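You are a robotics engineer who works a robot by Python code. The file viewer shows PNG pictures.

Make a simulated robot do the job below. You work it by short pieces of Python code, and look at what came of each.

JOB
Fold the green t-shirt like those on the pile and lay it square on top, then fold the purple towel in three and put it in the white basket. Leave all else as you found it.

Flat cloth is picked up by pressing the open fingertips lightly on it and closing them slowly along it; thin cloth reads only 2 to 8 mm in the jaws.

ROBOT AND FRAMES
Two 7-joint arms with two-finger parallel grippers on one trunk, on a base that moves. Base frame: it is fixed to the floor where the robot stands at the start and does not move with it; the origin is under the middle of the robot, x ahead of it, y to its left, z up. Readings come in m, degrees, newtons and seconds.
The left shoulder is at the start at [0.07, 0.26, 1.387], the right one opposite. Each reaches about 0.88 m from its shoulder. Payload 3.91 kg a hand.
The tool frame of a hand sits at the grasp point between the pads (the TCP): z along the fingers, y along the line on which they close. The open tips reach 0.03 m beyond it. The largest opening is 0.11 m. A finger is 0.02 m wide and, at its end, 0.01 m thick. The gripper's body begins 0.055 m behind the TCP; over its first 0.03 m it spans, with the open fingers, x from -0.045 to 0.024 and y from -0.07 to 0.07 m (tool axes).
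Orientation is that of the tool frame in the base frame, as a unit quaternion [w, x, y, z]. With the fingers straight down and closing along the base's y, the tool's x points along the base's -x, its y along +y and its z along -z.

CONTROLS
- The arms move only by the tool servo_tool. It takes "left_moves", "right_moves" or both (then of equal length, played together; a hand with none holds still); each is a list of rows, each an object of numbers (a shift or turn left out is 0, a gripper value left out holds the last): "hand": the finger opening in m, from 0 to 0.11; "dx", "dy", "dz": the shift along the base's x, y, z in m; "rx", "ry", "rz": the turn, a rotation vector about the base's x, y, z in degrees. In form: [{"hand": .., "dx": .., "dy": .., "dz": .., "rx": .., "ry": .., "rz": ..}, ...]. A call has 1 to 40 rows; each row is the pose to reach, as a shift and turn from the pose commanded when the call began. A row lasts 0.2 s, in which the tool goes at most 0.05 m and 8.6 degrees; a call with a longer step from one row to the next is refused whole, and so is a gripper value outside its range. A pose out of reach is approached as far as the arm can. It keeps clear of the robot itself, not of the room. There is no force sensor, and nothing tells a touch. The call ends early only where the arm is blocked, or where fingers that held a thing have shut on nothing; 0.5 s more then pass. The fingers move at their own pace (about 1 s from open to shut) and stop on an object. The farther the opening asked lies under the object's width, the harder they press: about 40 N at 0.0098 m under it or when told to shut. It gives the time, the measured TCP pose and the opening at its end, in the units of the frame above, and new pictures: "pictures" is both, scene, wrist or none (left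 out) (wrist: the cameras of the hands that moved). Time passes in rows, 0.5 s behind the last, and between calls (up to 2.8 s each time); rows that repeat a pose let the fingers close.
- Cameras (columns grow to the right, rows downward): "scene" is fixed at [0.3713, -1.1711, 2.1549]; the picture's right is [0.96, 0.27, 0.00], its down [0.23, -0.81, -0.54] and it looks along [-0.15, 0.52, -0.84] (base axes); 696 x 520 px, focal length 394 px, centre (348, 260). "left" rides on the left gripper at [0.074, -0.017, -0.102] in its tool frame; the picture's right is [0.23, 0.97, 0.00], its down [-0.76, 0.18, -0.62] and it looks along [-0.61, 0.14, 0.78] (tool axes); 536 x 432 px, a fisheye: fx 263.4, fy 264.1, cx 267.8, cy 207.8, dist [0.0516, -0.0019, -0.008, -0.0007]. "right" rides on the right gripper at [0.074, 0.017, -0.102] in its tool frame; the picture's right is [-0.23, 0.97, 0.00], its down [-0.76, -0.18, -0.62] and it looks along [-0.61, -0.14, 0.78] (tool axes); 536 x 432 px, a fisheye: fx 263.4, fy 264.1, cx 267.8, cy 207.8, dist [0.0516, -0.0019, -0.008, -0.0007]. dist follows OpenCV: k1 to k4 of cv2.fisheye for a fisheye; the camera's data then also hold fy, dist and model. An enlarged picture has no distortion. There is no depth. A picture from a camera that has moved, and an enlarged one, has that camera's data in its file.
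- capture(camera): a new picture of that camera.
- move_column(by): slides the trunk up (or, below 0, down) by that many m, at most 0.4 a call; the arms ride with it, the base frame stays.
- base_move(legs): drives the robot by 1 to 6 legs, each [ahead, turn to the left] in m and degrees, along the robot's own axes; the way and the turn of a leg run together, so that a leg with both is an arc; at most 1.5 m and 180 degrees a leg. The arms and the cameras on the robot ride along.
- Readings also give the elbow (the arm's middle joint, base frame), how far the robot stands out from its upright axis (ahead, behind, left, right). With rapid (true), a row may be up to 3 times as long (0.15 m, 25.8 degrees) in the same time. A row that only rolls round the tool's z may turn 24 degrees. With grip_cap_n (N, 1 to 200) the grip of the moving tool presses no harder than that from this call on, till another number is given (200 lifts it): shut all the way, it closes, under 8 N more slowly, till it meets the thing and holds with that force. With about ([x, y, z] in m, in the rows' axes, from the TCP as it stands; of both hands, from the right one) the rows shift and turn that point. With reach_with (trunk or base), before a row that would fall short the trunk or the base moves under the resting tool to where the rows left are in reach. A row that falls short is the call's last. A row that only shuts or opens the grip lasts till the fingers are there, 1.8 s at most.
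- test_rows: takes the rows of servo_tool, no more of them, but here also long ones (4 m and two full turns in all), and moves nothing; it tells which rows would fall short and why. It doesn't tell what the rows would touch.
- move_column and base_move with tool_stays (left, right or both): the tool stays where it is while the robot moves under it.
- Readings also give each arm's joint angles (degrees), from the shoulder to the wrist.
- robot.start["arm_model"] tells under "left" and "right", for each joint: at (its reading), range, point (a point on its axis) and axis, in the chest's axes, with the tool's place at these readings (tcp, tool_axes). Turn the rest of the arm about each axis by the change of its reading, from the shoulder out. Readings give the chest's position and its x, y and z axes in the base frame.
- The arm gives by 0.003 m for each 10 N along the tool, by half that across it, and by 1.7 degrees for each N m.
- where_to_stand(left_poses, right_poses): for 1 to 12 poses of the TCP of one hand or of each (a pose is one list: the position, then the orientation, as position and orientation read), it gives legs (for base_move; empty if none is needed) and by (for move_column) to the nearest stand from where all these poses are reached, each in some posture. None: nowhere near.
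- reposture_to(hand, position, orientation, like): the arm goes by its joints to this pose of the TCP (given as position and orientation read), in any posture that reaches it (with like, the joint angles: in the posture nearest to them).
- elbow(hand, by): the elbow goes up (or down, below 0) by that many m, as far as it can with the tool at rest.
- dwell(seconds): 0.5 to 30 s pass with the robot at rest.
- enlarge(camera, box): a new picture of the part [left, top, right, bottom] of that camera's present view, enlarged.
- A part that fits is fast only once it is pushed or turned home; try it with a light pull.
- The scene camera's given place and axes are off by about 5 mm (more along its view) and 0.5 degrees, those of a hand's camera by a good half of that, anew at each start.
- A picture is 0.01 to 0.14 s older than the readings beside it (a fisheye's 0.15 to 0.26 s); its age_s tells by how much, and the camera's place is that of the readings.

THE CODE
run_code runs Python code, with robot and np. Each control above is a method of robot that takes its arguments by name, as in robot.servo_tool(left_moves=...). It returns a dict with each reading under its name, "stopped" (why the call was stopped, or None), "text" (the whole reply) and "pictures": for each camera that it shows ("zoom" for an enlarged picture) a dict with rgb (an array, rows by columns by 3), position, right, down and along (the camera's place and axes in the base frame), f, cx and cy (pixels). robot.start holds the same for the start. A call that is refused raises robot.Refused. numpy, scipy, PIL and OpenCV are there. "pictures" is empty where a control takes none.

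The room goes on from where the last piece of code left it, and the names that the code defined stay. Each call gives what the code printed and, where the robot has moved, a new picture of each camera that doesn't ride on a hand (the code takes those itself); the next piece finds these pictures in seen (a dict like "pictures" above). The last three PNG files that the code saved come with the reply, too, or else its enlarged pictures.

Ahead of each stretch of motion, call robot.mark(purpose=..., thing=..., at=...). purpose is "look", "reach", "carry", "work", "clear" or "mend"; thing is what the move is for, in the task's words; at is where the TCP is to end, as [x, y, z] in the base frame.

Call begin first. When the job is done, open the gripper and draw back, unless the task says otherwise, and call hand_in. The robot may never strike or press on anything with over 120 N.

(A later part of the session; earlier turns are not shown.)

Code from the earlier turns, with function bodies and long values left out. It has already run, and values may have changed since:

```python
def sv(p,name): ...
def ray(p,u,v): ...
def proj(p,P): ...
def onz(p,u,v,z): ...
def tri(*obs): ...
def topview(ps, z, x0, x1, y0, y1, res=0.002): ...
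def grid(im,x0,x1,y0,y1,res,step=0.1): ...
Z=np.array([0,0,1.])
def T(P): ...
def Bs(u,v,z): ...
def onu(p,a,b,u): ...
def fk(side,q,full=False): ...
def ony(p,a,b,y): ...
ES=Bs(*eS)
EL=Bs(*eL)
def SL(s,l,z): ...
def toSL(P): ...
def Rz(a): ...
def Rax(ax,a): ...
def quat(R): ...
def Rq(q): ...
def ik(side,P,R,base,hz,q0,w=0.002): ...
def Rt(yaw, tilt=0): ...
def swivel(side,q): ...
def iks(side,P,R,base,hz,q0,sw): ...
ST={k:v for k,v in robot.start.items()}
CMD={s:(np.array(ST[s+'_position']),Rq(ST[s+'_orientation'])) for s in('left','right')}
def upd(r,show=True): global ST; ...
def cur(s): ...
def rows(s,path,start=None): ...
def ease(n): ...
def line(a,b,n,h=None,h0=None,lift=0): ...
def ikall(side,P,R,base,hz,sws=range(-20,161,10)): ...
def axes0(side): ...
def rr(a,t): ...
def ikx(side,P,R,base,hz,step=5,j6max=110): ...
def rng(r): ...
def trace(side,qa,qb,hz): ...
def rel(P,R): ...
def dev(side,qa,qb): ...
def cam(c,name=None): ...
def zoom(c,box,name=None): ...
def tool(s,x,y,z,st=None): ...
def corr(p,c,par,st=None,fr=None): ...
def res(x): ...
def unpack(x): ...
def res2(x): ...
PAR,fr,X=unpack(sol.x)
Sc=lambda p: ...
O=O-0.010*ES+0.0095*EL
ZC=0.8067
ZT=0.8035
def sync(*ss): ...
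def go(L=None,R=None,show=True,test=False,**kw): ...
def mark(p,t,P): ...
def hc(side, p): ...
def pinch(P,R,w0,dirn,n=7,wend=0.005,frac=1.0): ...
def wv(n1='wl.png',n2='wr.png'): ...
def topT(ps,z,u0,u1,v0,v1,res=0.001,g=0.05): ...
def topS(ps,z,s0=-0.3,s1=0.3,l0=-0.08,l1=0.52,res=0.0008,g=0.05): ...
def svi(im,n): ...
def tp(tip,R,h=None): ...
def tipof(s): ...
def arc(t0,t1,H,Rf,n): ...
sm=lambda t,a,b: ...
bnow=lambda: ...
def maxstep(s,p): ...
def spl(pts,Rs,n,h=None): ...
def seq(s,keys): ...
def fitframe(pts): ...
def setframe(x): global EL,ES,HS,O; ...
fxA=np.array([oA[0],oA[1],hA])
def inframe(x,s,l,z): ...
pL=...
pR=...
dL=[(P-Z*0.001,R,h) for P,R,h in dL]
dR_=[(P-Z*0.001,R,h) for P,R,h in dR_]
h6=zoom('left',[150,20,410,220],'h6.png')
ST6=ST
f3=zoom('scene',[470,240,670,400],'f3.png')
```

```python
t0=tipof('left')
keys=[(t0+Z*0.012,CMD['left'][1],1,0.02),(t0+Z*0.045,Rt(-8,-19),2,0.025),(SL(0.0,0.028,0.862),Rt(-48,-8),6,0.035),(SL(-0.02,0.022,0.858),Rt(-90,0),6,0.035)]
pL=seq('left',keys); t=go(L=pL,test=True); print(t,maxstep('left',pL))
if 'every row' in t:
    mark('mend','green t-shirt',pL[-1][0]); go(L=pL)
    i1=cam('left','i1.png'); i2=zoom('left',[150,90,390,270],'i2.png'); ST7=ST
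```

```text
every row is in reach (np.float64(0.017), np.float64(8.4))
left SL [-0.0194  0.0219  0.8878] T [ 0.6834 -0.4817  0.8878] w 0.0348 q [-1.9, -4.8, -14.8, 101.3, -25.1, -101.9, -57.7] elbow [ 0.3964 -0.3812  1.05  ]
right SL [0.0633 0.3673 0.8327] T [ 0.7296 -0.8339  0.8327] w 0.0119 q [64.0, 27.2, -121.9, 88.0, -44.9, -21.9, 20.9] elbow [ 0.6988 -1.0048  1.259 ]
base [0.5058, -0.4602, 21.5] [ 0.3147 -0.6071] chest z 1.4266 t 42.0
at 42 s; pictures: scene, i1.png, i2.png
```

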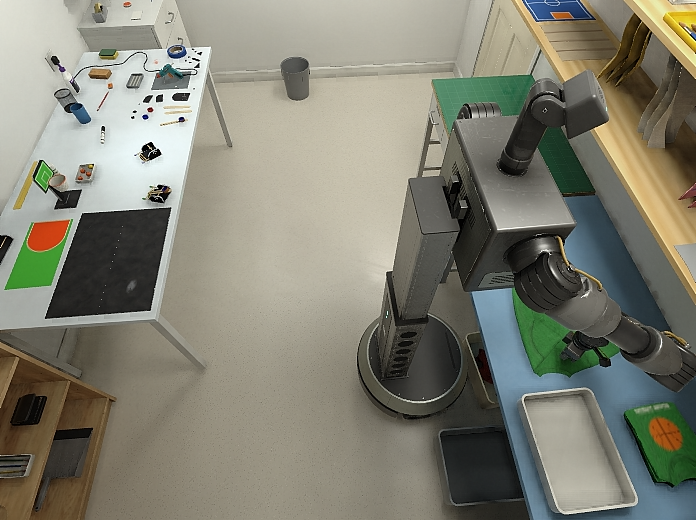

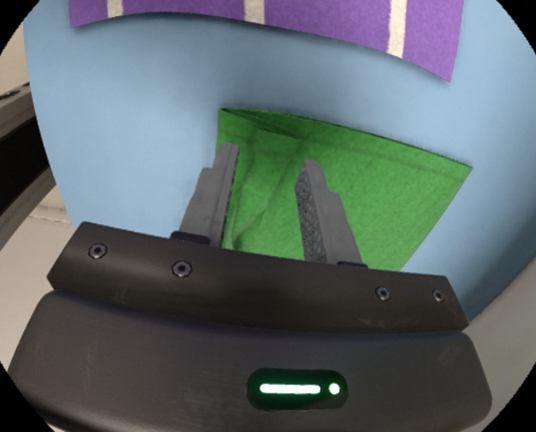

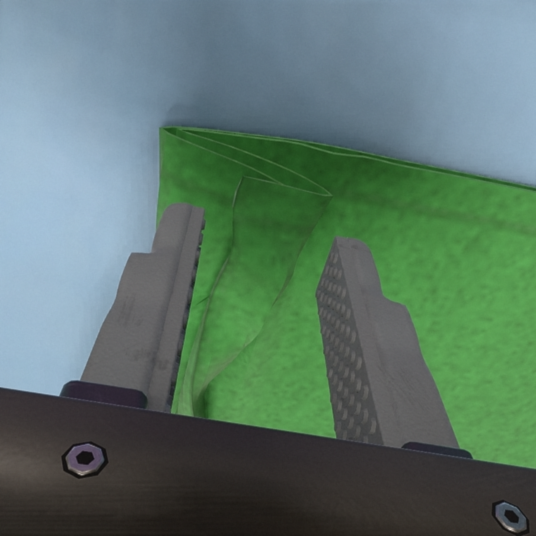

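```python
h6c=corr(h6,'L',PAR,ST6); i2c=hc('left',i2); i1c=hc('left',i1)
for n,a,b in [('corner',(409,323),(244,178)),('loop',(328,372),(331,196)),('fold',(528,152),(162,127))]:
    P,e=tri((h6c,*a),(i2c,*b)); print(n,toSL(P),e)
print('far hem',toSL(onz(i1c,472,168,ZC)))
# raised edge: intersect rays of one view with the curve seen in the other
e2=np.array([(244,178),(234,210),(234,243),(215,285),(203,320),(192,370),(190,410)],float)
e2=np.concatenate([np.linspace(a,b,12) for a,b in zip(e2,e2[1:])])
for a in [(370,309),(330,303),(300,287),(255,245),(215,222),(150,200)]:
    best=min((tri((h6c,*a),(i2c,*b)) for b in e2),key=lambda r:r[1][0]); print(a,toSL(best[0]),round(best[1][0],4))
svi(topS([Sc(f3)],ZC+0.003),'t2.png')
```

```text
corner [-0.0282  0.0156  0.8198] [0.0005687955047724269, 0.0005687955047723847]
loop [0.0044 0.0185 0.8112] [0.0006086578359796985, 0.0006086578359797869]
fold [-0.059   0.0115  0.8009] [0.0007301489589875743, 0.0007301489589876961]
far hem [ 0.1718 -0.0016  0.8067]
(370, 309) [-0.0294  0.0273  0.8227] 0.0002
(330, 303) [-0.0278  0.0365  0.8241] 0.0002
(300, 287) [-0.0282  0.0436  0.823 ] 0.0001
(255, 245) [-0.0297  0.0554  0.8182] 0.0
(215, 222) [-0.0309  0.0645  0.818 ] 0.0001
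(150, 200) [-0.0325  0.077   0.8215] 0.0003
at 42 s; pictures: t2.png
```

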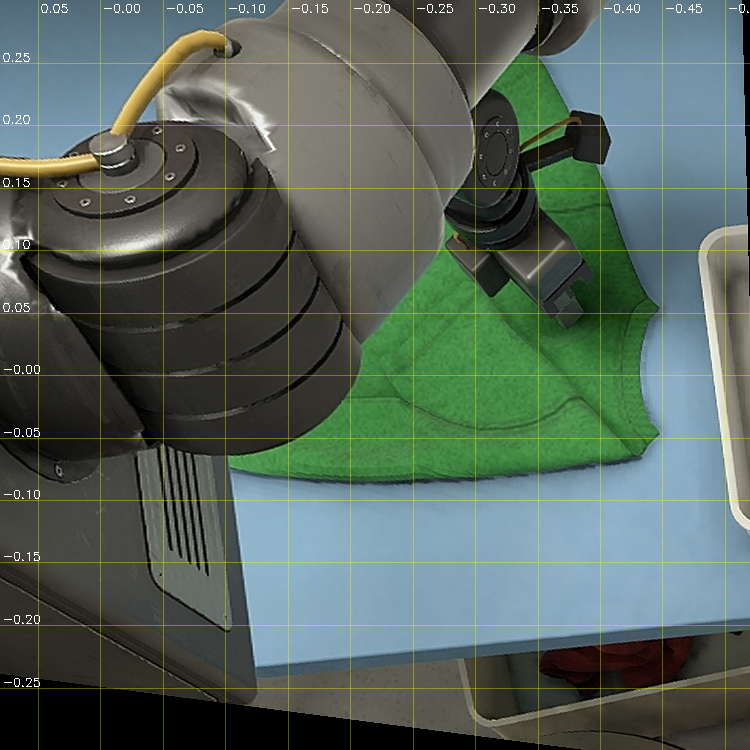

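```python
RP=Rt(-90)
g=SL(-0.0225,0.033,0.812)
pL=seq('left',[(g+Z*0.012,RP,2,0.028),(g,RP,2,0.028)])
pL+=pinch(tp(g,RP)[0],RP,0.028,ES,n=5,frac=0.6)
mark('mend','green t-shirt',pL[-1][0]); go(L=pL)
i3=zoom('left',[170,80,370,230],'i3.png')
```

```text
left SL [-0.0143  0.0326  0.8417] T [ 0.6874 -0.4929  0.8417] w 0.0032 q [0.6, -1.5, -20.5, 91.4, -24.3, -92.9, -52.3] elbow [ 0.4119 -0.3624  1.049 ]
right SL [0.0633 0.3673 0.8327] T [ 0.7296 -0.8339  0.8327] w 0.0119 q [64.0, 27.2, -121.9, 88.0, -44.9, -21.9, 20.9] elbow [ 0.6988 -1.0048  1.259 ]
base [0.5058, -0.4602, 21.5] [ 0.3147 -0.6071] chest z 1.4266 t 44.5
at 45 s; pictures: scene, i3.png
```

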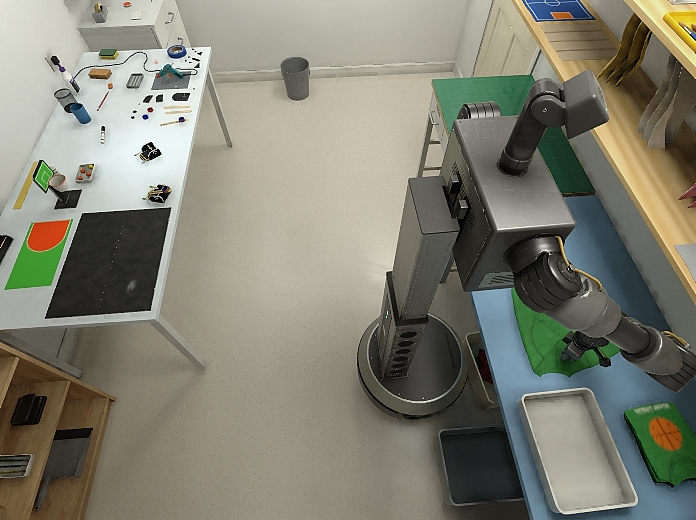

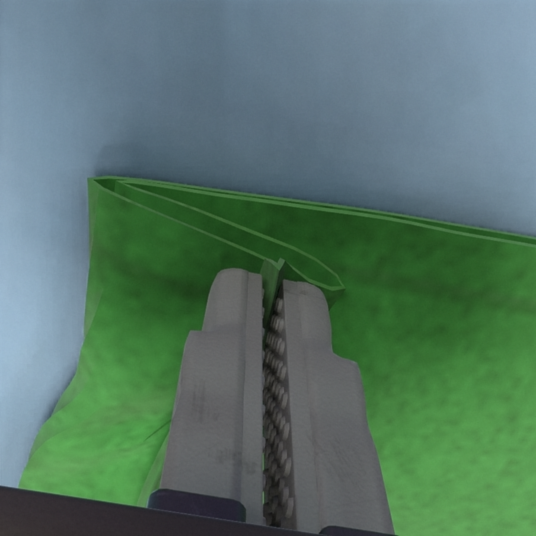

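```python
pL=spl([tipof('left'),SL(-0.030,0.030,ZT+0.04),SL(-0.062,0.026,ZT+0.055),SL(-0.098,0.024,ZT+0.05)],[RP]*4,9)
t=go(L=pL,test=True); print(t,maxstep('left',pL))
if 'every row' in t:
    mark('mend','green t-shirt',pL[-1][0]); go(L=pL)
    i1=cam('left','i1.png'); i3=zoom('left',[170,60,400,230],'i3.png'); f3=zoom('scene',[470,240,670,400],'f3.png')
```

```text
every row is in reach (np.float64(0.016), np.float64(0.0))
left SL [-0.0976  0.0239  0.8833] T [ 0.6054 -0.4756  0.8833] w 0.0032 q [-12.6, -0.9, -18.3, 111.3, -26.2, -100.8, -53.5] elbow [ 0.3246 -0.3589  1.051 ]
right SL [0.0633 0.3674 0.8327] T [ 0.7296 -0.834   0.8327] w 0.0119 q [64.0, 27.2, -122.0, 88.0, -44.9, -21.9, 20.9] elbow [ 0.6988 -1.0048  1.259 ]
base [0.5058, -0.4602, 21.5] [ 0.3147 -0.6071] chest z 1.4266 t 46.7
at 47 s; pictures: scene, i1.png, i3.png, f3.png
```

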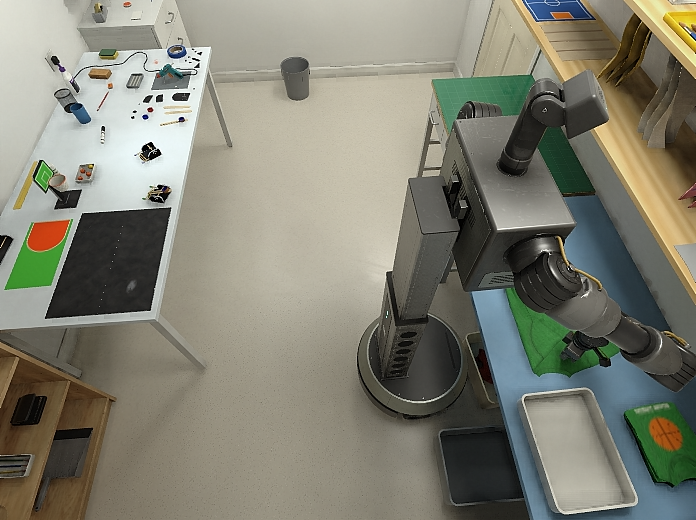

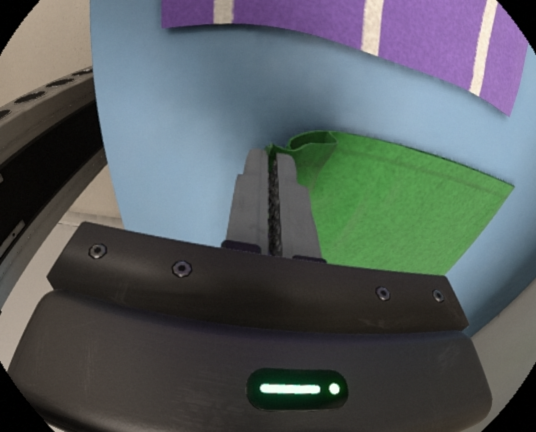

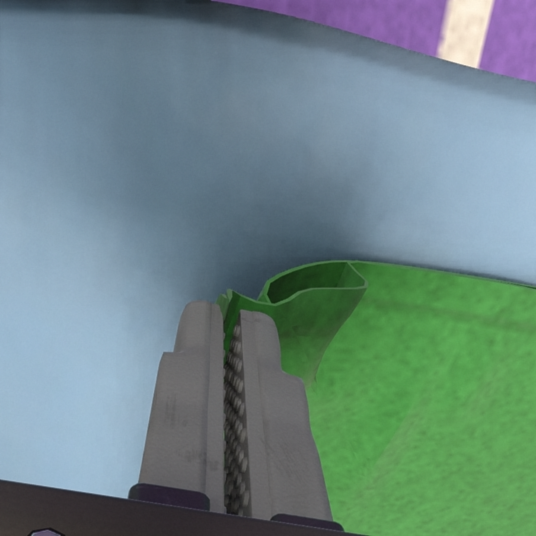

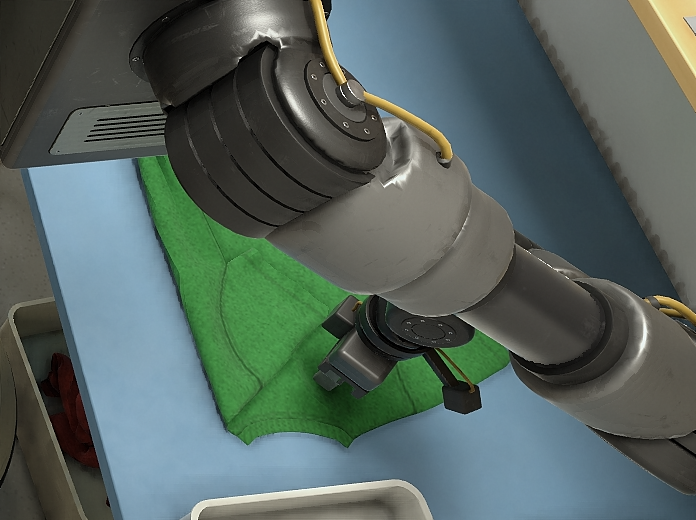

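```python
i3c=hc('left',i3)
def onl(p,a,b,l):
    o,d=ray(p,a,b); return o+d*(l-(o-O)@EL)/(d@EL)
for n,q in [('base',(500,281)),('base2',(350,262)),('lowfold',(262,295)),('bulge',(365,285)),('mid',(310,288)),('dip',(275,302)),('tuck',(230,292))]:
    print(n,toSL(onz(i3c,*q,0.806)),toSL(onl(i3c,*q,0.008)))
print('far hem',toSL(onz(hc('left',i1),514,186,ZC)))
svi(topS([Sc(f3)],ZC+0.003),'t2.png')
```

```text
base [-0.0005  0.0029  0.806 ] [0.0104 0.008  0.7891]
base2 [-0.056   0.0086  0.806 ] [-0.0567  0.008   0.8079]
lowfold [-0.083   0.0279  0.806 ] [-0.0913  0.008   0.8512]
bulge [-0.0475  0.0155  0.806 ] [-0.0552  0.008   0.8263]
mid [-0.0666  0.0212  0.806 ] [-0.0756  0.008   0.8388]
dip [-0.0775  0.0295  0.806 ] [-0.0877  0.008   0.8539]
tuck [-0.0948  0.0294  0.806 ] [-0.1004  0.008   0.8538]
far hem [ 0.1672 -0.0022  0.8067]
at 47 s; pictures: t2.png
```

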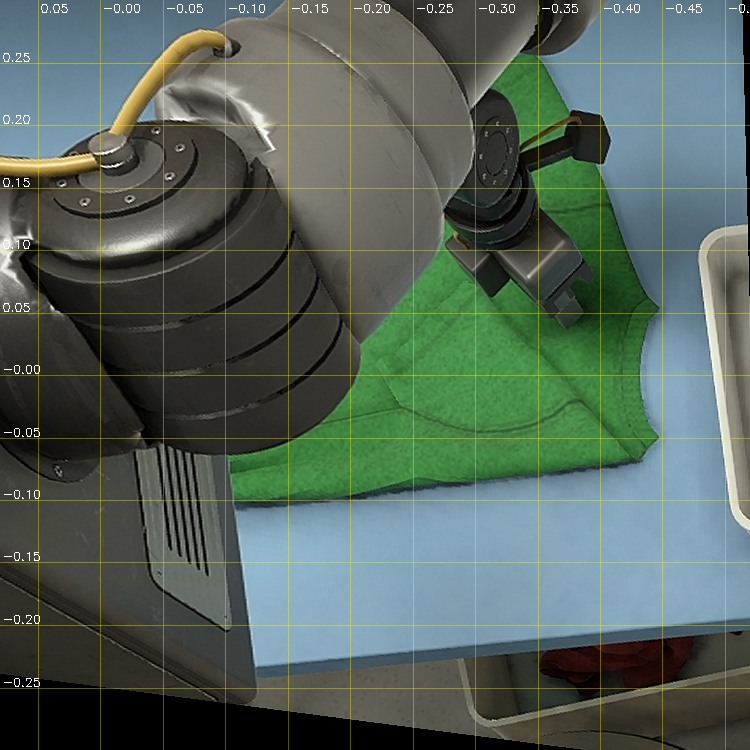

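```python
for tl in (22,16,10,0):
    pL=spl([tipof('left'),SL(-0.106,0.022,ZT+0.034),SL(-0.098,0.021,ZT+0.028),SL(-0.080,0.021,ZT+0.024),SL(-0.063,0.021,ZT+0.014)],[RP,RP,Rt(-90,tl*0.2),Rt(-90,tl*0.6),Rt(-90,tl)],10)
    t=go(L=pL,test=True); print(tl,t[:100],maxstep('left',pL))
    if 'every row' in t: break
mark('mend','green t-shirt',pL[-1][0]); go(L=pL)
i1=cam('left','i1.png'); i3=zoom('left',[170,60,400,230],'i3.png'); f3=zoom('scene',[470,240,670,400])
svi(topS([hc('left',i1),hc('left',i3)],ZC+0.003,s0=-0.15,s1=0.2,l0=-0.05,l1=0.35,res=0.0005),'t1.png')
```

```text
22 every row is in reach (np.float64(0.011), np.float64(4.0))
left SL [-0.0509  0.021   0.8447] T [ 0.6522 -0.4775  0.8447] w 0.0032 q [2.6, -9.3, -9.8, 84.4, -18.4, -111.9, -66.6] elbow [ 0.4275 -0.4066  1.055 ]
right SL [0.0631 0.3673 0.8327] T [ 0.7294 -0.8339  0.8327] w 0.0119 q [64.1, 27.2, -121.9, 88.2, -45.0, -21.9, 21.0] elbow [ 0.6984 -1.0058  1.259 ]
base [0.5058, -0.4602, 21.5] [ 0.3147 -0.6071] chest z 1.4259 t 49.2
at 49 s; pictures: scene, i1.png, i3.png, t1.png
```

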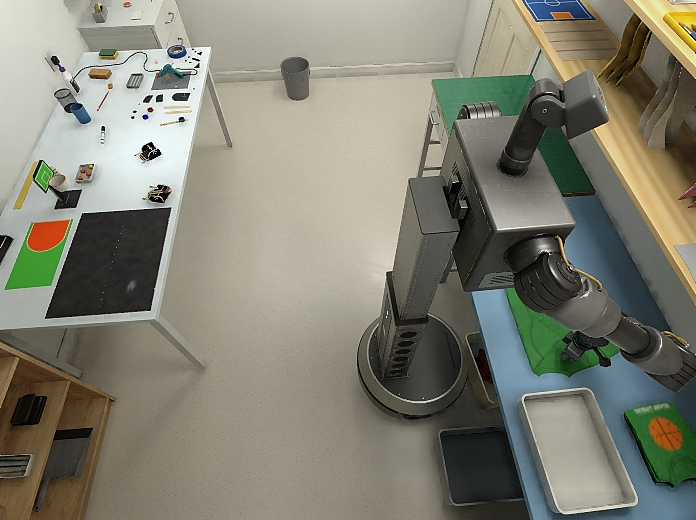

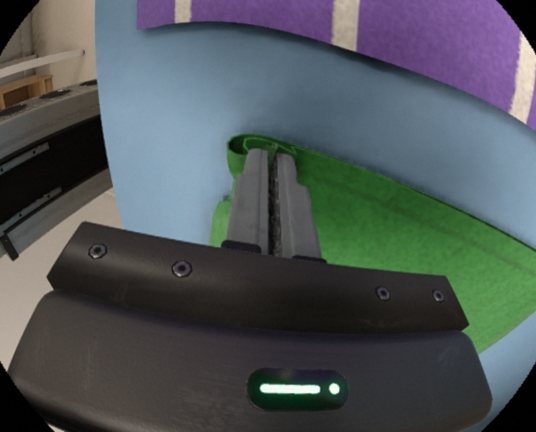

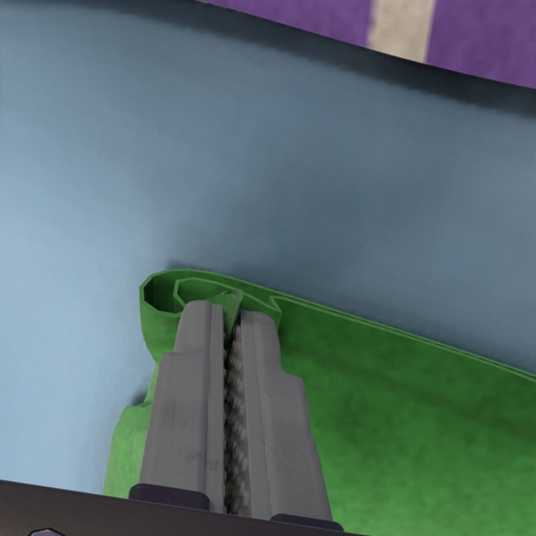

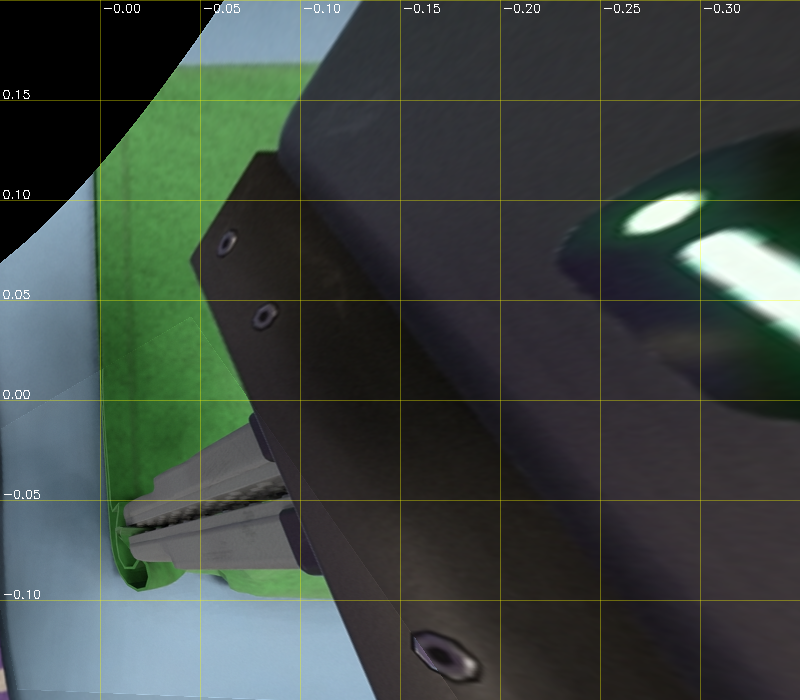

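```python
R1_=CMD['left'][1]; t0=tipof('left')
pL=seq('left',[(t0+ES*0.011+Z*0.001,R1_,2,None),(t0+ES*0.012+Z*0.001,R1_,2,0.018),(t0+ES*0.03+Z*0.001,Rt(-90,15),2,0.018),(t0+ES*0.055+Z*0.004,Rt(-90,7),2,0.018),(t0+ES*0.085+Z*0.025,Rt(-90,0),2,0.02),(t0+ES*0.12+Z*0.045,Rt(-90,-3),2,0.02)])
t=go(L=pL,test=True); print(t[:200],maxstep('left',pL))
if 'every row' in t:
    mark('clear','green t-shirt',pL[-1][0]); go(L=pL)
    i1=cam('left','i1.png'); i3=zoom('left',[90,60,320,230],'i3.png'); f3=zoom('scene',[470,240,670,400])
    svi(topS([hc('left',i1),hc('left',i3)],ZC+0.003,s0=-0.15,s1=0.2,l0=-0.05,l1=0.35,res=0.0005),'t1.png')
```

```text
every row is in reach (np.float64(0.019), np.float64(4.0))
left SL [0.0568 0.0201 0.8915] T [ 0.7594 -0.488   0.8915] w 0.0212 q [8.2, -4.8, -16.2, 90.9, -19.6, -97.8, -60.9] elbow [ 0.4628 -0.3802  1.058 ]
right SL [0.0631 0.3673 0.8326] T [ 0.7294 -0.8339  0.8326] w 0.0119 q [64.1, 27.2, -121.9, 88.2, -45.1, -21.9, 21.0] elbow [ 0.6984 -1.0058  1.259 ]
base [0.5058, -0.4602, 21.5] [ 0.3147 -0.6071] chest z 1.4259 t 52.2
at 52 s; pictures: scene, i1.png, i3.png, t1.png
```

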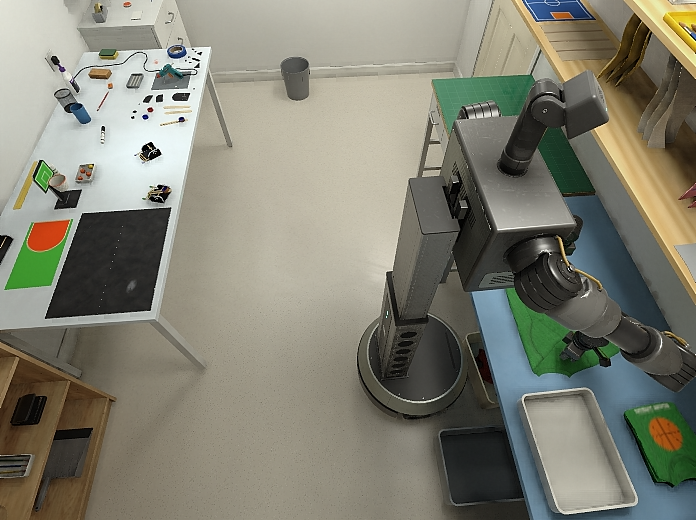

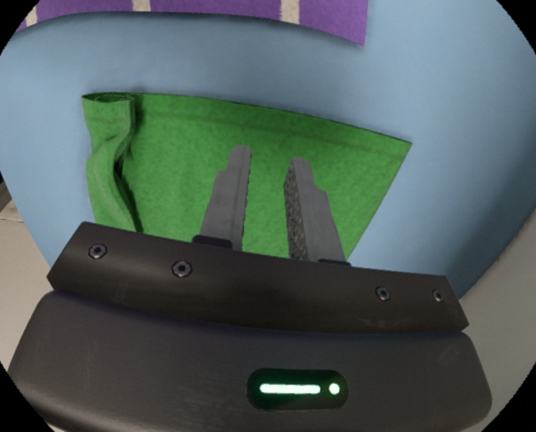

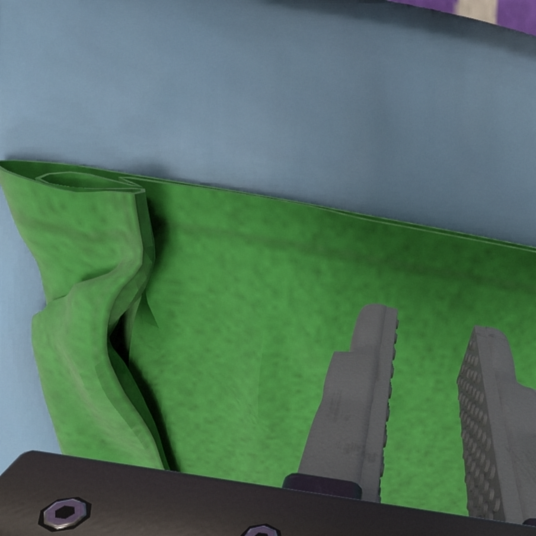

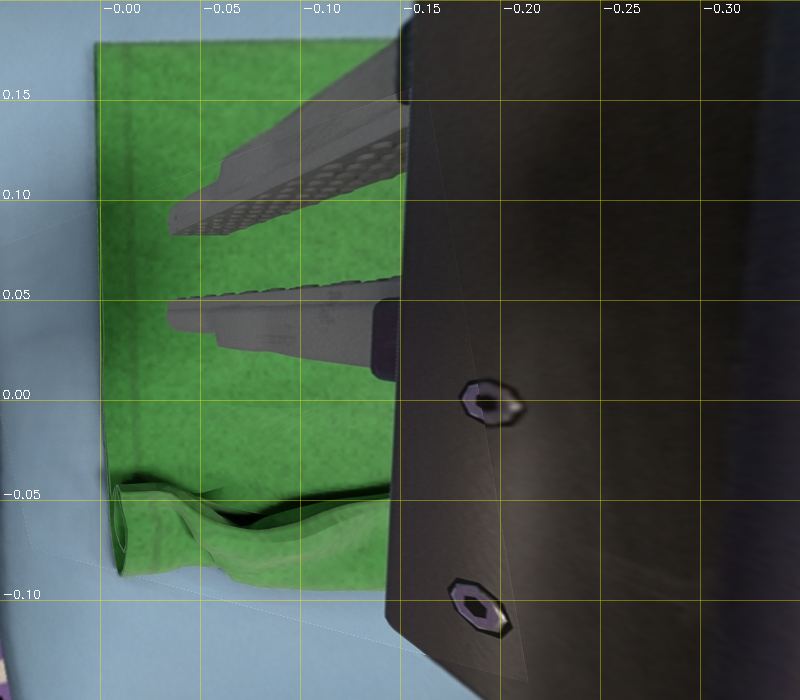

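```python
nF=np.array([-0.847,0.53])  # inward from the far cuff
cF=np.array([0.2315+0.007,0.292])+nF*0.016
t0=tipof('right')
pR=[tp(t0+Z*0.012,CMD['right'][1],0.012)]+line(tp(t0+Z*0.012,CMD['right'][1])[:2],tp(SL(*cF,0.826),Rt(122))[:2],7,0.021,lift=0.02)
pL=line(CMD['left'],tp(SL(0.162,0.014,0.826),RP)[:2],8,0.021)
t=go(L=pL,R=pR,test=True); print(t[:300],maxstep('left',pL),maxstep('right',pR))
print([(round(o['sw']),T(o['E']).round(2).tolist(),T(o['J']).round(2).tolist()) for o in ikx('right',pR[-1][0],pR[-1][1],bnow(),1.425,step=5) if 100<o['sw']<135])
if 'every row' in t:
    mark('reach','green t-shirt',pR[-1][0]); go(L=pL,R=pR)
    j1,j2=wv(); j3=cam('right','j3.png')
```

```text
every row is in reach (np.float64(0.018), np.float64(0.5)) (np.float64(0.032), np.float64(2.4))
[(105, [0.71, -0.89, 1.22], [0.91, -0.82, 1.12]), (112, [0.71, -0.88, 1.23], [0.91, -0.81, 1.12]), (118, [0.72, -0.88, 1.23], [0.9, -0.8, 1.12]), (123, [0.72, -0.88, 1.24], [0.9, -0.79, 1.12]), (128, [0.73, -0.88, 1.25], [0.9, -0.79, 1.12]), (133, [0.73, -0.88, 1.26], [0.9, -0.78, 1.12])]
left SL [0.1632 0.0127 0.8554] T [ 0.866  -0.4917  0.8554] w 0.0212 q [27.9, -6.5, -15.9, 55.6, -17.4, -83.8, -62.7] elbow [ 0.5812 -0.3888  1.108 ]
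right SL [0.2255 0.2997 0.8558] T [ 0.8979 -0.7836  0.8558] w 0.0209 q [66.2, 7.4, -116.3, 42.1, -53.2, 3.7, 16.9] elbow [ 0.7305 -0.8758  1.261 ]
base [0.5057, -0.4603, 21.5] [ 0.3146 -0.6072] chest z 1.4259 t 54.3
at 54 s; pictures: scene, wl.png, wr.png, j3.png
```

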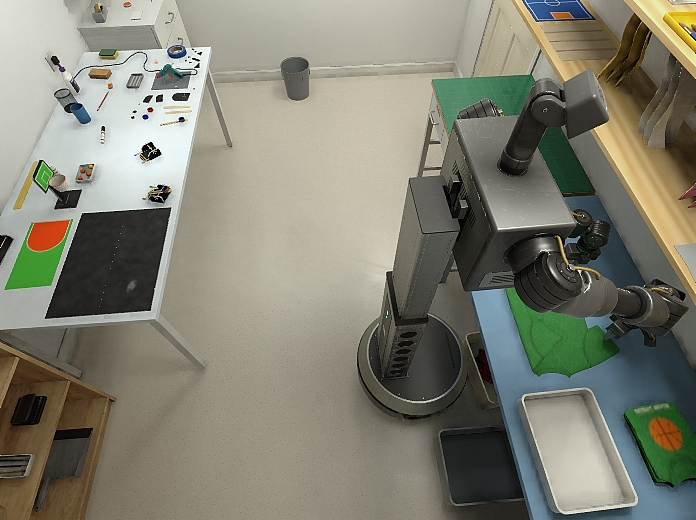

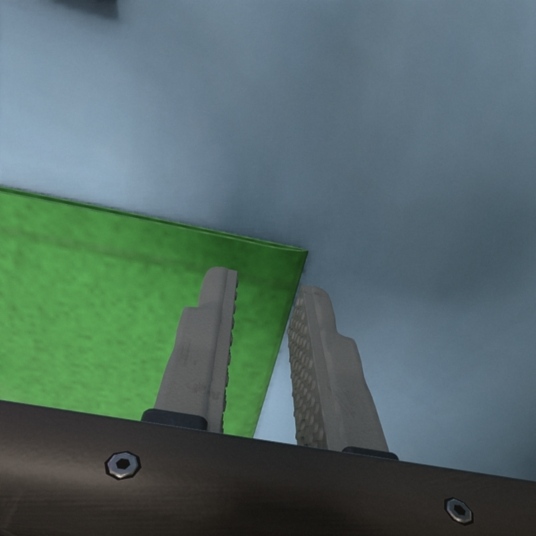

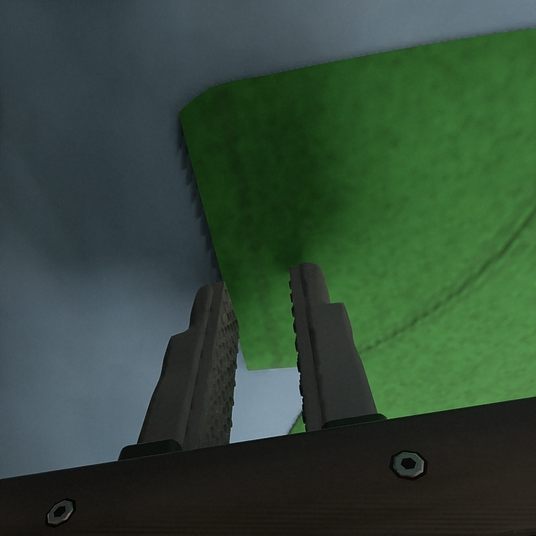

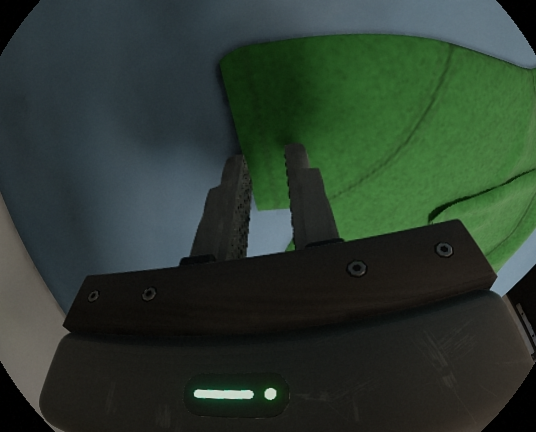

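```python
j1c=hc('left',j1); j2c=hc('right',j2)
hF=toSL(onz(j1c,307,251,0.806)); hF2=toSL(onz(j1c,255,432,0.806)); ch=toSL(onz(j2c,181,113,0.807)); cl=toSL(onz(j2c,247,370,0.807))
print(hF,hF2,ch,cl,'pit',toSL(onz(hc('right',j3),293,240,0.806)))
cd=(ch-cl)[:2]/np.linalg.norm((ch-cl)[:2]); nF=np.array([-cd[1],cd[0]]); print(nF)
yawF=180+np.degrees(np.arctan2(-cd[1],cd[0])); print(yawF)
cF=(ch+cl)[:2]/2+nF*(0.0105+0.006)
gL=SL(hF[0]-0.0105-0.006,hF[1]+0.017,0.8322); gR=SL(*cF,0.8322)
RRf=Rt(yawF); dR=nF[0]*ES+nF[1]*EL
pL=line(CMD['left'],(gL,RP),4)+pinch(gL,RP,0.021,-ES,n=4)
pR=line(CMD['right'],(gR,RRf),4)+pinch(gR,RRf,0.021,dR,n=4)
mark('reach','green t-shirt',pR[-1][0]); go(L=pL,R=pR)
k1=zoom('left',[190,80,360,230],'k1.png');k2=zoom('right',[170,40,380,240],'k2.png')
```

```text
[ 0.1759 -0.0035  0.806 ] [0.1784 0.1016 0.806 ] [0.2669 0.3437 0.807 ] [0.2157 0.2507 0.807 ] pit [0.1788 0.23   0.806 ]
[-0.8757  0.4828]
118.87127429479528
left SL [0.1527 0.0136 0.8329] T [ 0.8554 -0.4915  0.8329] w 0.0 q [27.1, -5.9, -17.8, 53.0, -16.6, -79.9, -62.2] elbow [ 0.5769 -0.3861  1.105 ]
right SL [0.2211 0.3086 0.8335] T [ 0.8927 -0.792   0.8335] w 0.0023 q [63.2, 6.5, -116.2, 37.1, -51.2, 4.5, 16.9] elbow [ 0.7218 -0.8705  1.243 ]
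base [0.5058, -0.4602, 21.5] [ 0.3147 -0.6071] chest z 1.4259 t 56.5
at 57 s; pictures: scene, k1.png, k2.png
```

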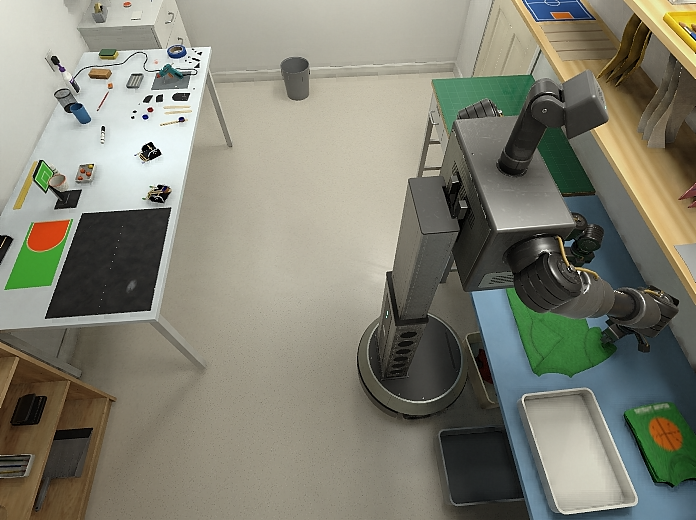

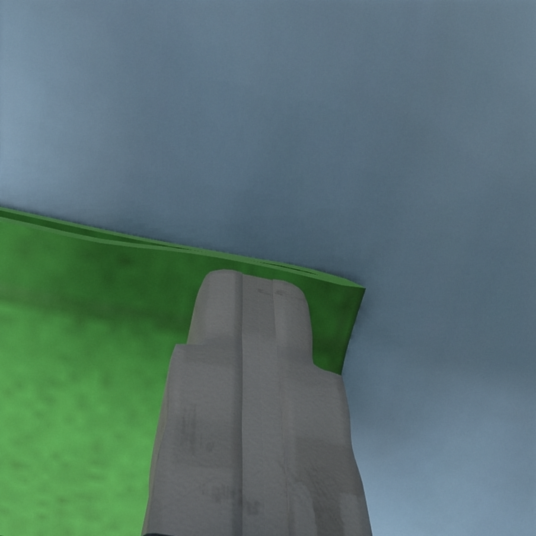

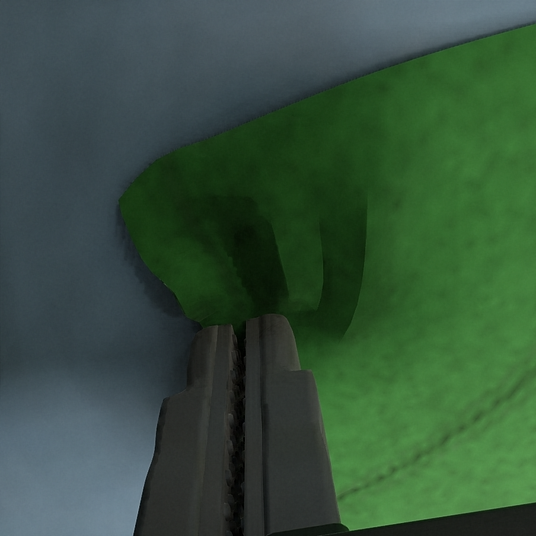

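```python
hF=toSL(onz(hc('left',k1),364,289,0.806)); print(hF)
gL=SL(hF[0]-0.015-0.007,hF[1]+0.014,0.8318)
P0=CMD['left'][0]
pL=[(P0+Z*0.008,RP,0.0),(P0+Z*0.012,RP,0.03),(gL+Z*0.010,RP,0.03),(gL+Z*0.004,RP,0.03),(gL,RP,0.03),(gL,RP,0.03)]+pinch(gL,RP,0.03,-ES,n=6)
mark('mend','green t-shirt',pL[-1][0]); go(L=pL)
k1=zoom('left',[190,80,360,230],'k1.png');k2=zoom('right',[170,40,380,240],'k2.png'); k3=zoom('scene',[560,300,676,387],'k3.png')
```

```text
[ 0.1717 -0.0013  0.806 ]
left SL [0.1389 0.0126 0.833 ] T [ 0.8418 -0.489   0.833 ] w 0.0041 q [24.5, -5.3, -17.6, 57.3, -17.6, -81.9, -61.5] elbow [ 0.5621 -0.3828  1.096 ]
right SL [0.2207 0.3087 0.8335] T [ 0.8922 -0.792   0.8335] w 0.0023 q [63.2, 6.5, -116.2, 37.2, -51.3, 4.5, 16.9] elbow [ 0.7218 -0.8705  1.243 ]
base [0.5058, -0.4602, 21.5] [ 0.3147 -0.6071] chest z 1.4259 t 59.6
at 60 s; pictures: scene, k1.png, k2.png, k3.png
```

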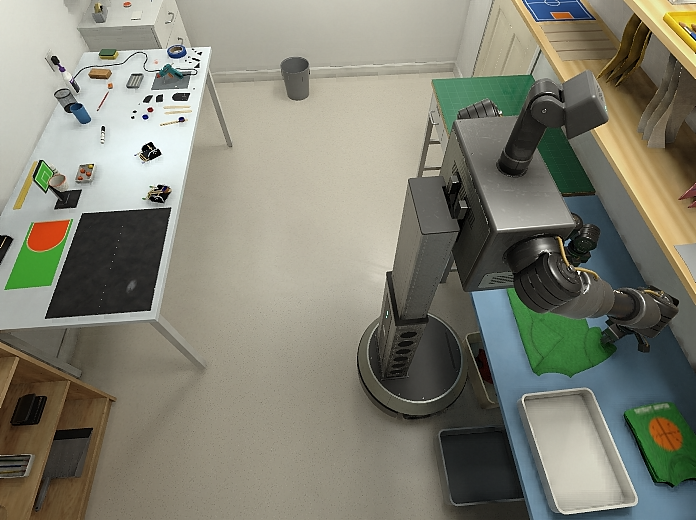

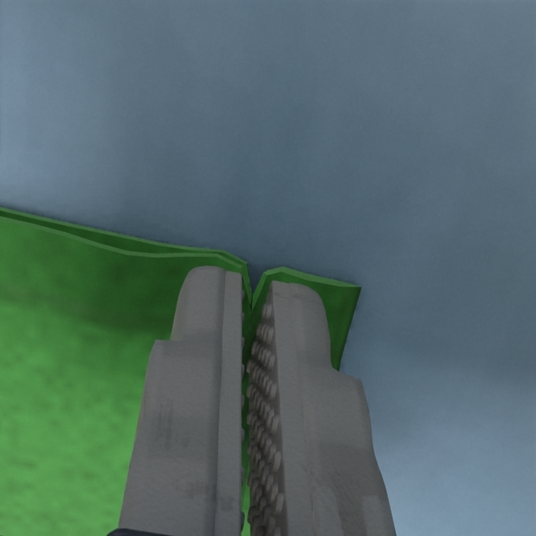

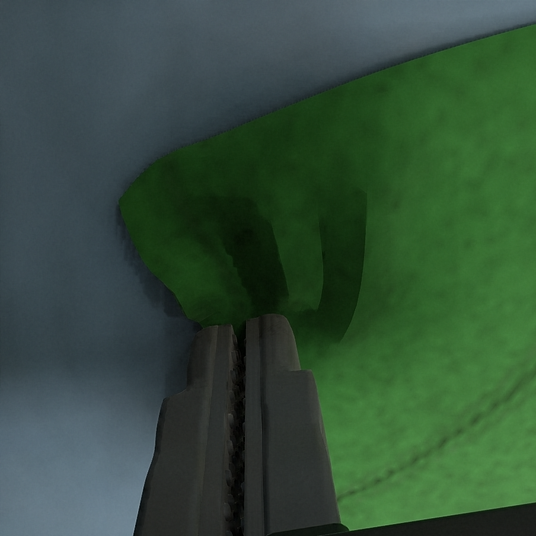

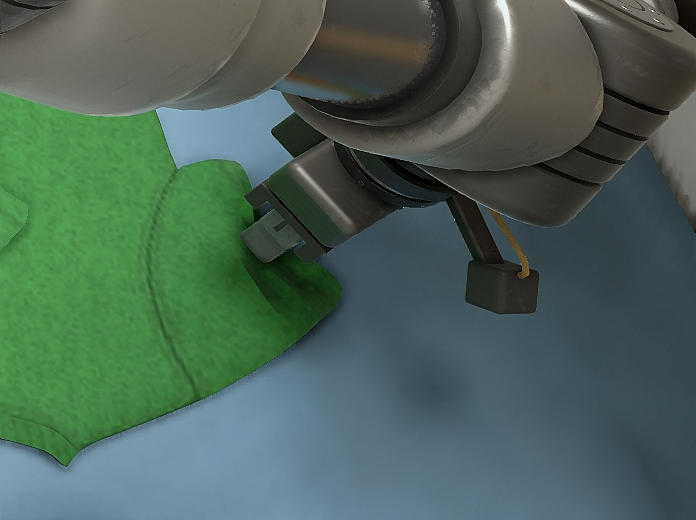

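```python
def tent(t0,apex,t1,Rf,n,k=0.12):
    out=[]
    for t in ease(n):
        t=min(t,1)
        if t<0.5-k: p=t0+(apex-t0)*t*2
        elif t>0.5+k: p=apex+(t1-apex)*(t-0.5)*2
        else:
            a=t0+(apex-t0)*(0.5-k)*2; b=apex+(t1-apex)*k*2; x=(t-0.5+k)/(2*k); p=(1-x)**2*a+2*x*(1-x)*apex+x*x*b
        out.append(tp(p,Rf(t)))
    return out
N=16
pL=tent(tipof('left'),SL(0.094,0.014,ZT+0.043),SL(0.057,0.014,ZT+0.015),lambda t:Rt(-90,-36*sm(t,0.15,1)),N)
pR=tent(tipof('right'),SL(0.098,0.309,ZT+0.112),SL(-0.004,0.309,ZT+0.024),lambda t:Rt(yawF+(180-2*yawF)*t,-34*sm(t,0.1,1)),N)
GP=np.array([[x,y,-0.055] for x in(-0.045,0.024) for y in(-0.07,0.07)]+[[0.074+a,b,-0.102+c] for a in(-0.02,0.02) for b in(-0.04,0.04) for c in(-0.02,0.02)])
def lowz(p): return round(min((P+GP@R.T)[:,2].min() for P,R,h in p),3)
t=go(L=pL,R=pR,test=True); print(t[:300],maxstep('left',pL),maxstep('right',pR),lowz(pL),lowz(pR))
if 'every row' in t:
    mark('work','green t-shirt',pR[-1][0]); go(L=pL,R=pR)
    f1=cam('left','f1.png');f2=cam('right','f2.png');f3=zoom('scene',[470,250,650,400])
    svi(topS([Sc(f3)],ZC+0.005,s0=-0.2,s1=0.2,res=0.0007),'t2.png')
```

```text
every row is in reach (np.float64(0.01), np.float64(3.4)) (np.float64(0.026), np.float64(5.5)) 0.846 0.857
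left SL [0.0405 0.0132 0.8424] T [ 0.7439 -0.4794  0.8424] w 0.0041 q [10.2, 20.8, -64.9, 93.8, 25.1, -58.3, -52.7] elbow [ 0.4538 -0.2318  1.07  ]
right SL [-0.0197  0.3087  0.8516] T [ 0.6532 -0.767   0.8516] w 0.0023 q [51.8, 19.5, -125.6, 106.4, -44.2, -81.1, 111.7] elbow [ 0.6677 -0.9592  1.186 ]
base [0.5058, -0.4602, 21.5] [ 0.3147 -0.6071] chest z 1.4255 t 63.4
at 64 s; pictures: scene, f1.png, f2.png, t2.png
```

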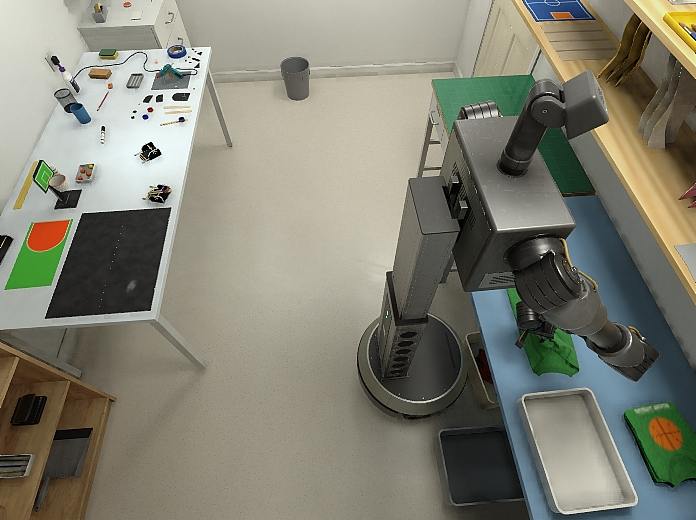

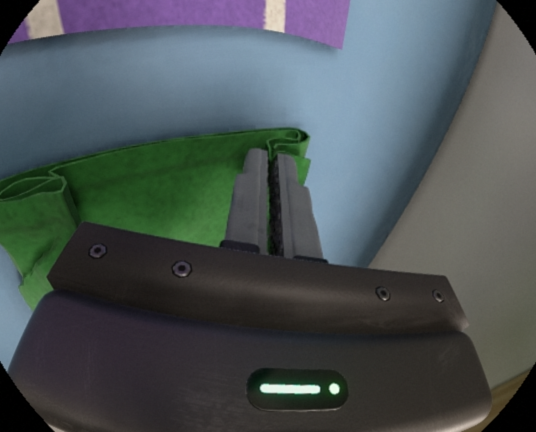

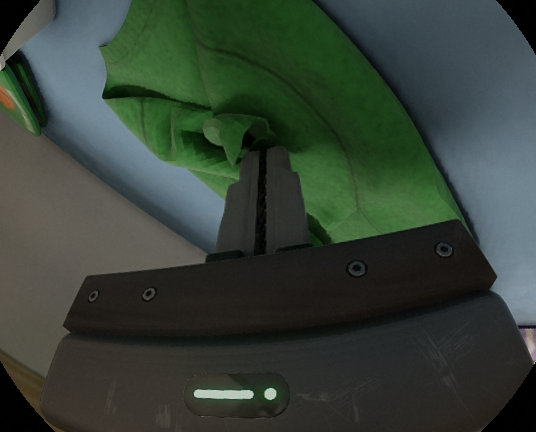

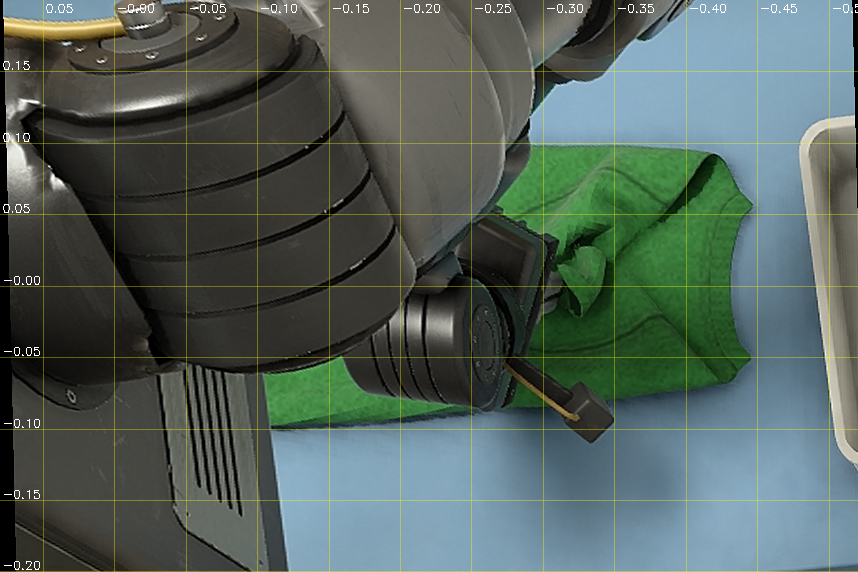

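```python
g1=zoom('left',[220,100,350,220],'g1.png'); g2=zoom('right',[130,60,330,240],'g2.png'); g3=zoom('scene',[500,310,616,396],'g3.png')
f1c=hc('left',f1); f2c=hc('right',f2)
print('hem fold',toSL(onz(f1c,309,138,0.809)),toSL(onz(f1c,309,162,0.809)),'near flap',toSL(onz(f1c,66,178,0.812)))
print([toSL(onz(f2c,*q,0.809)) for q in[(103,97),(160,158),(222,198)]])
```

```text
hem fold [ 0.0934 -0.0007  0.809 ] [0.102  0.0189 0.809 ] near flap [-0.0455  0.0009  0.812 ]
[array([0.1176, 0.4271, 0.809 ]), array([0.1421, 0.3482, 0.809 ]), array([0.1193, 0.2758, 0.809 ])]
at 64 s; pictures: g1.png, g2.png, g3.png
```

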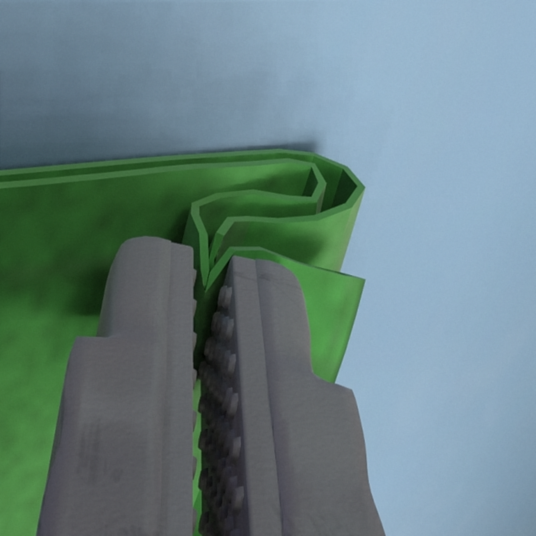

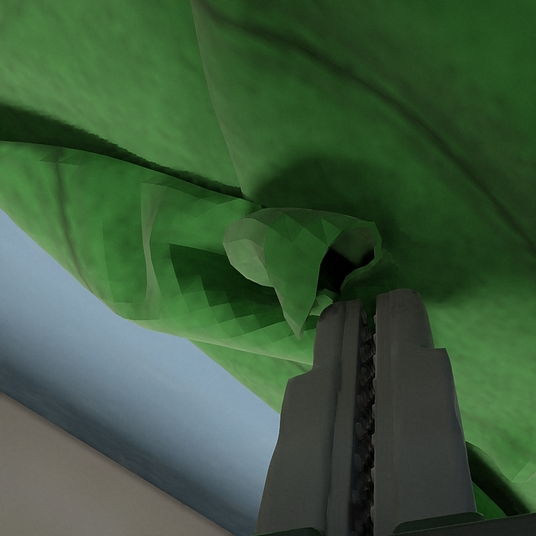

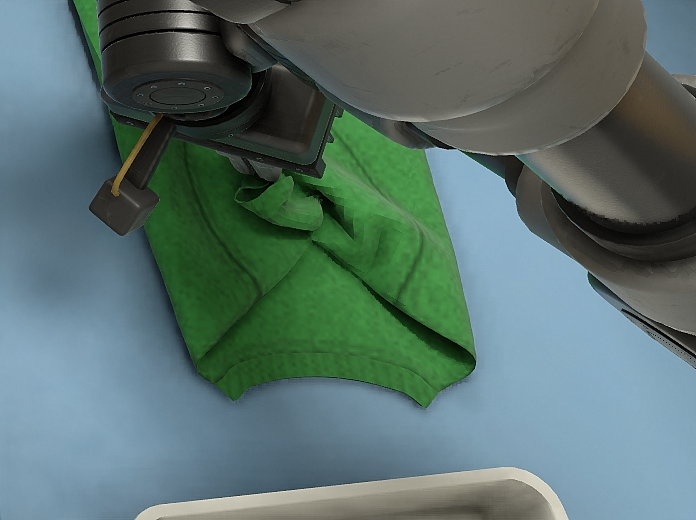

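```python
tL=tipof('left'); tR=tipof('right'); dS=nF[0]*ES-nF[1]*EL; yR=180-yawF
pL=seq('left',[(tL-ES*0.005,Rt(-90,-36),1,None),(tL-ES*0.006-Z*0.001,Rt(-90,-32),2,0.018),(tL-ES*0.022-Z*0.003,Rt(-90,-20),2,0.018),(tL-ES*0.042-Z*0.003,Rt(-90,-8),2,0.018),(tL-ES*0.064-Z*0.002,Rt(-90,0),2,0.018),(tL-ES*0.075+Z*0.02,Rt(-90,0),1,0.018),(tL-ES*0.07+Z*0.06+EL*0.02,Rt(-90,-4),2,0.018)])
pR=seq('right',[(tR+dS*0.005,Rt(yR,-34),1,None),(tR+dS*0.006-Z*0.003,Rt(yR,-30),2,0.016),(tR+dS*0.022-Z*0.007,Rt(yR,-20),2,0.016),(tR+dS*0.042-Z*0.008,Rt(yR,-8),2,0.016),(tR+dS*0.064-Z*0.007,Rt(yR,0),2,0.016),(tR+dS*0.075+Z*0.015,Rt(yR,0),1,0.016),(tR+dS*0.07+Z*0.055+EL*0.02,Rt(yR,-4),2,0.016)])
t=go(L=pL,R=pR,test=True); print(t[:300],maxstep('left',pL),maxstep('right',pR))
if 'every row' in t:
    mark('clear','green t-shirt',pR[-1][0]); go(L=pL,R=pR)
    f1=cam('left','f1.png');f2=cam('right','f2.png');f3=zoom('scene',[470,250,650,400])
    svi(topS([Sc(f3)],ZC+0.005,s0=-0.2,s1=0.2,res=0.0007),'t2.png')
```

```text
every row is in reach (np.float64(0.025), np.float64(6.0)) (np.float64(0.025), np.float64(6.0))
left SL [-0.0141  0.0345  0.9077] T [ 0.6873 -0.4948  0.9077] w 0.018 q [-1.7, -2.4, -21.2, 105.7, -19.0, -101.7, -57.7] elbow [ 0.3968 -0.3685  1.047 ]
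right SL [-0.0662  0.2955  0.9125] T [ 0.6082 -0.7489  0.9125] w 0.0162 q [59.4, 19.5, -112.7, 118.1, -75.5, -44.6, 135.6] elbow [ 0.7004 -0.9543  1.229 ]
base [0.5058, -0.4602, 21.5] [ 0.3147 -0.6071] chest z 1.4255 t 66.4
at 66 s; pictures: scene, f1.png, f2.png, t2.png
```

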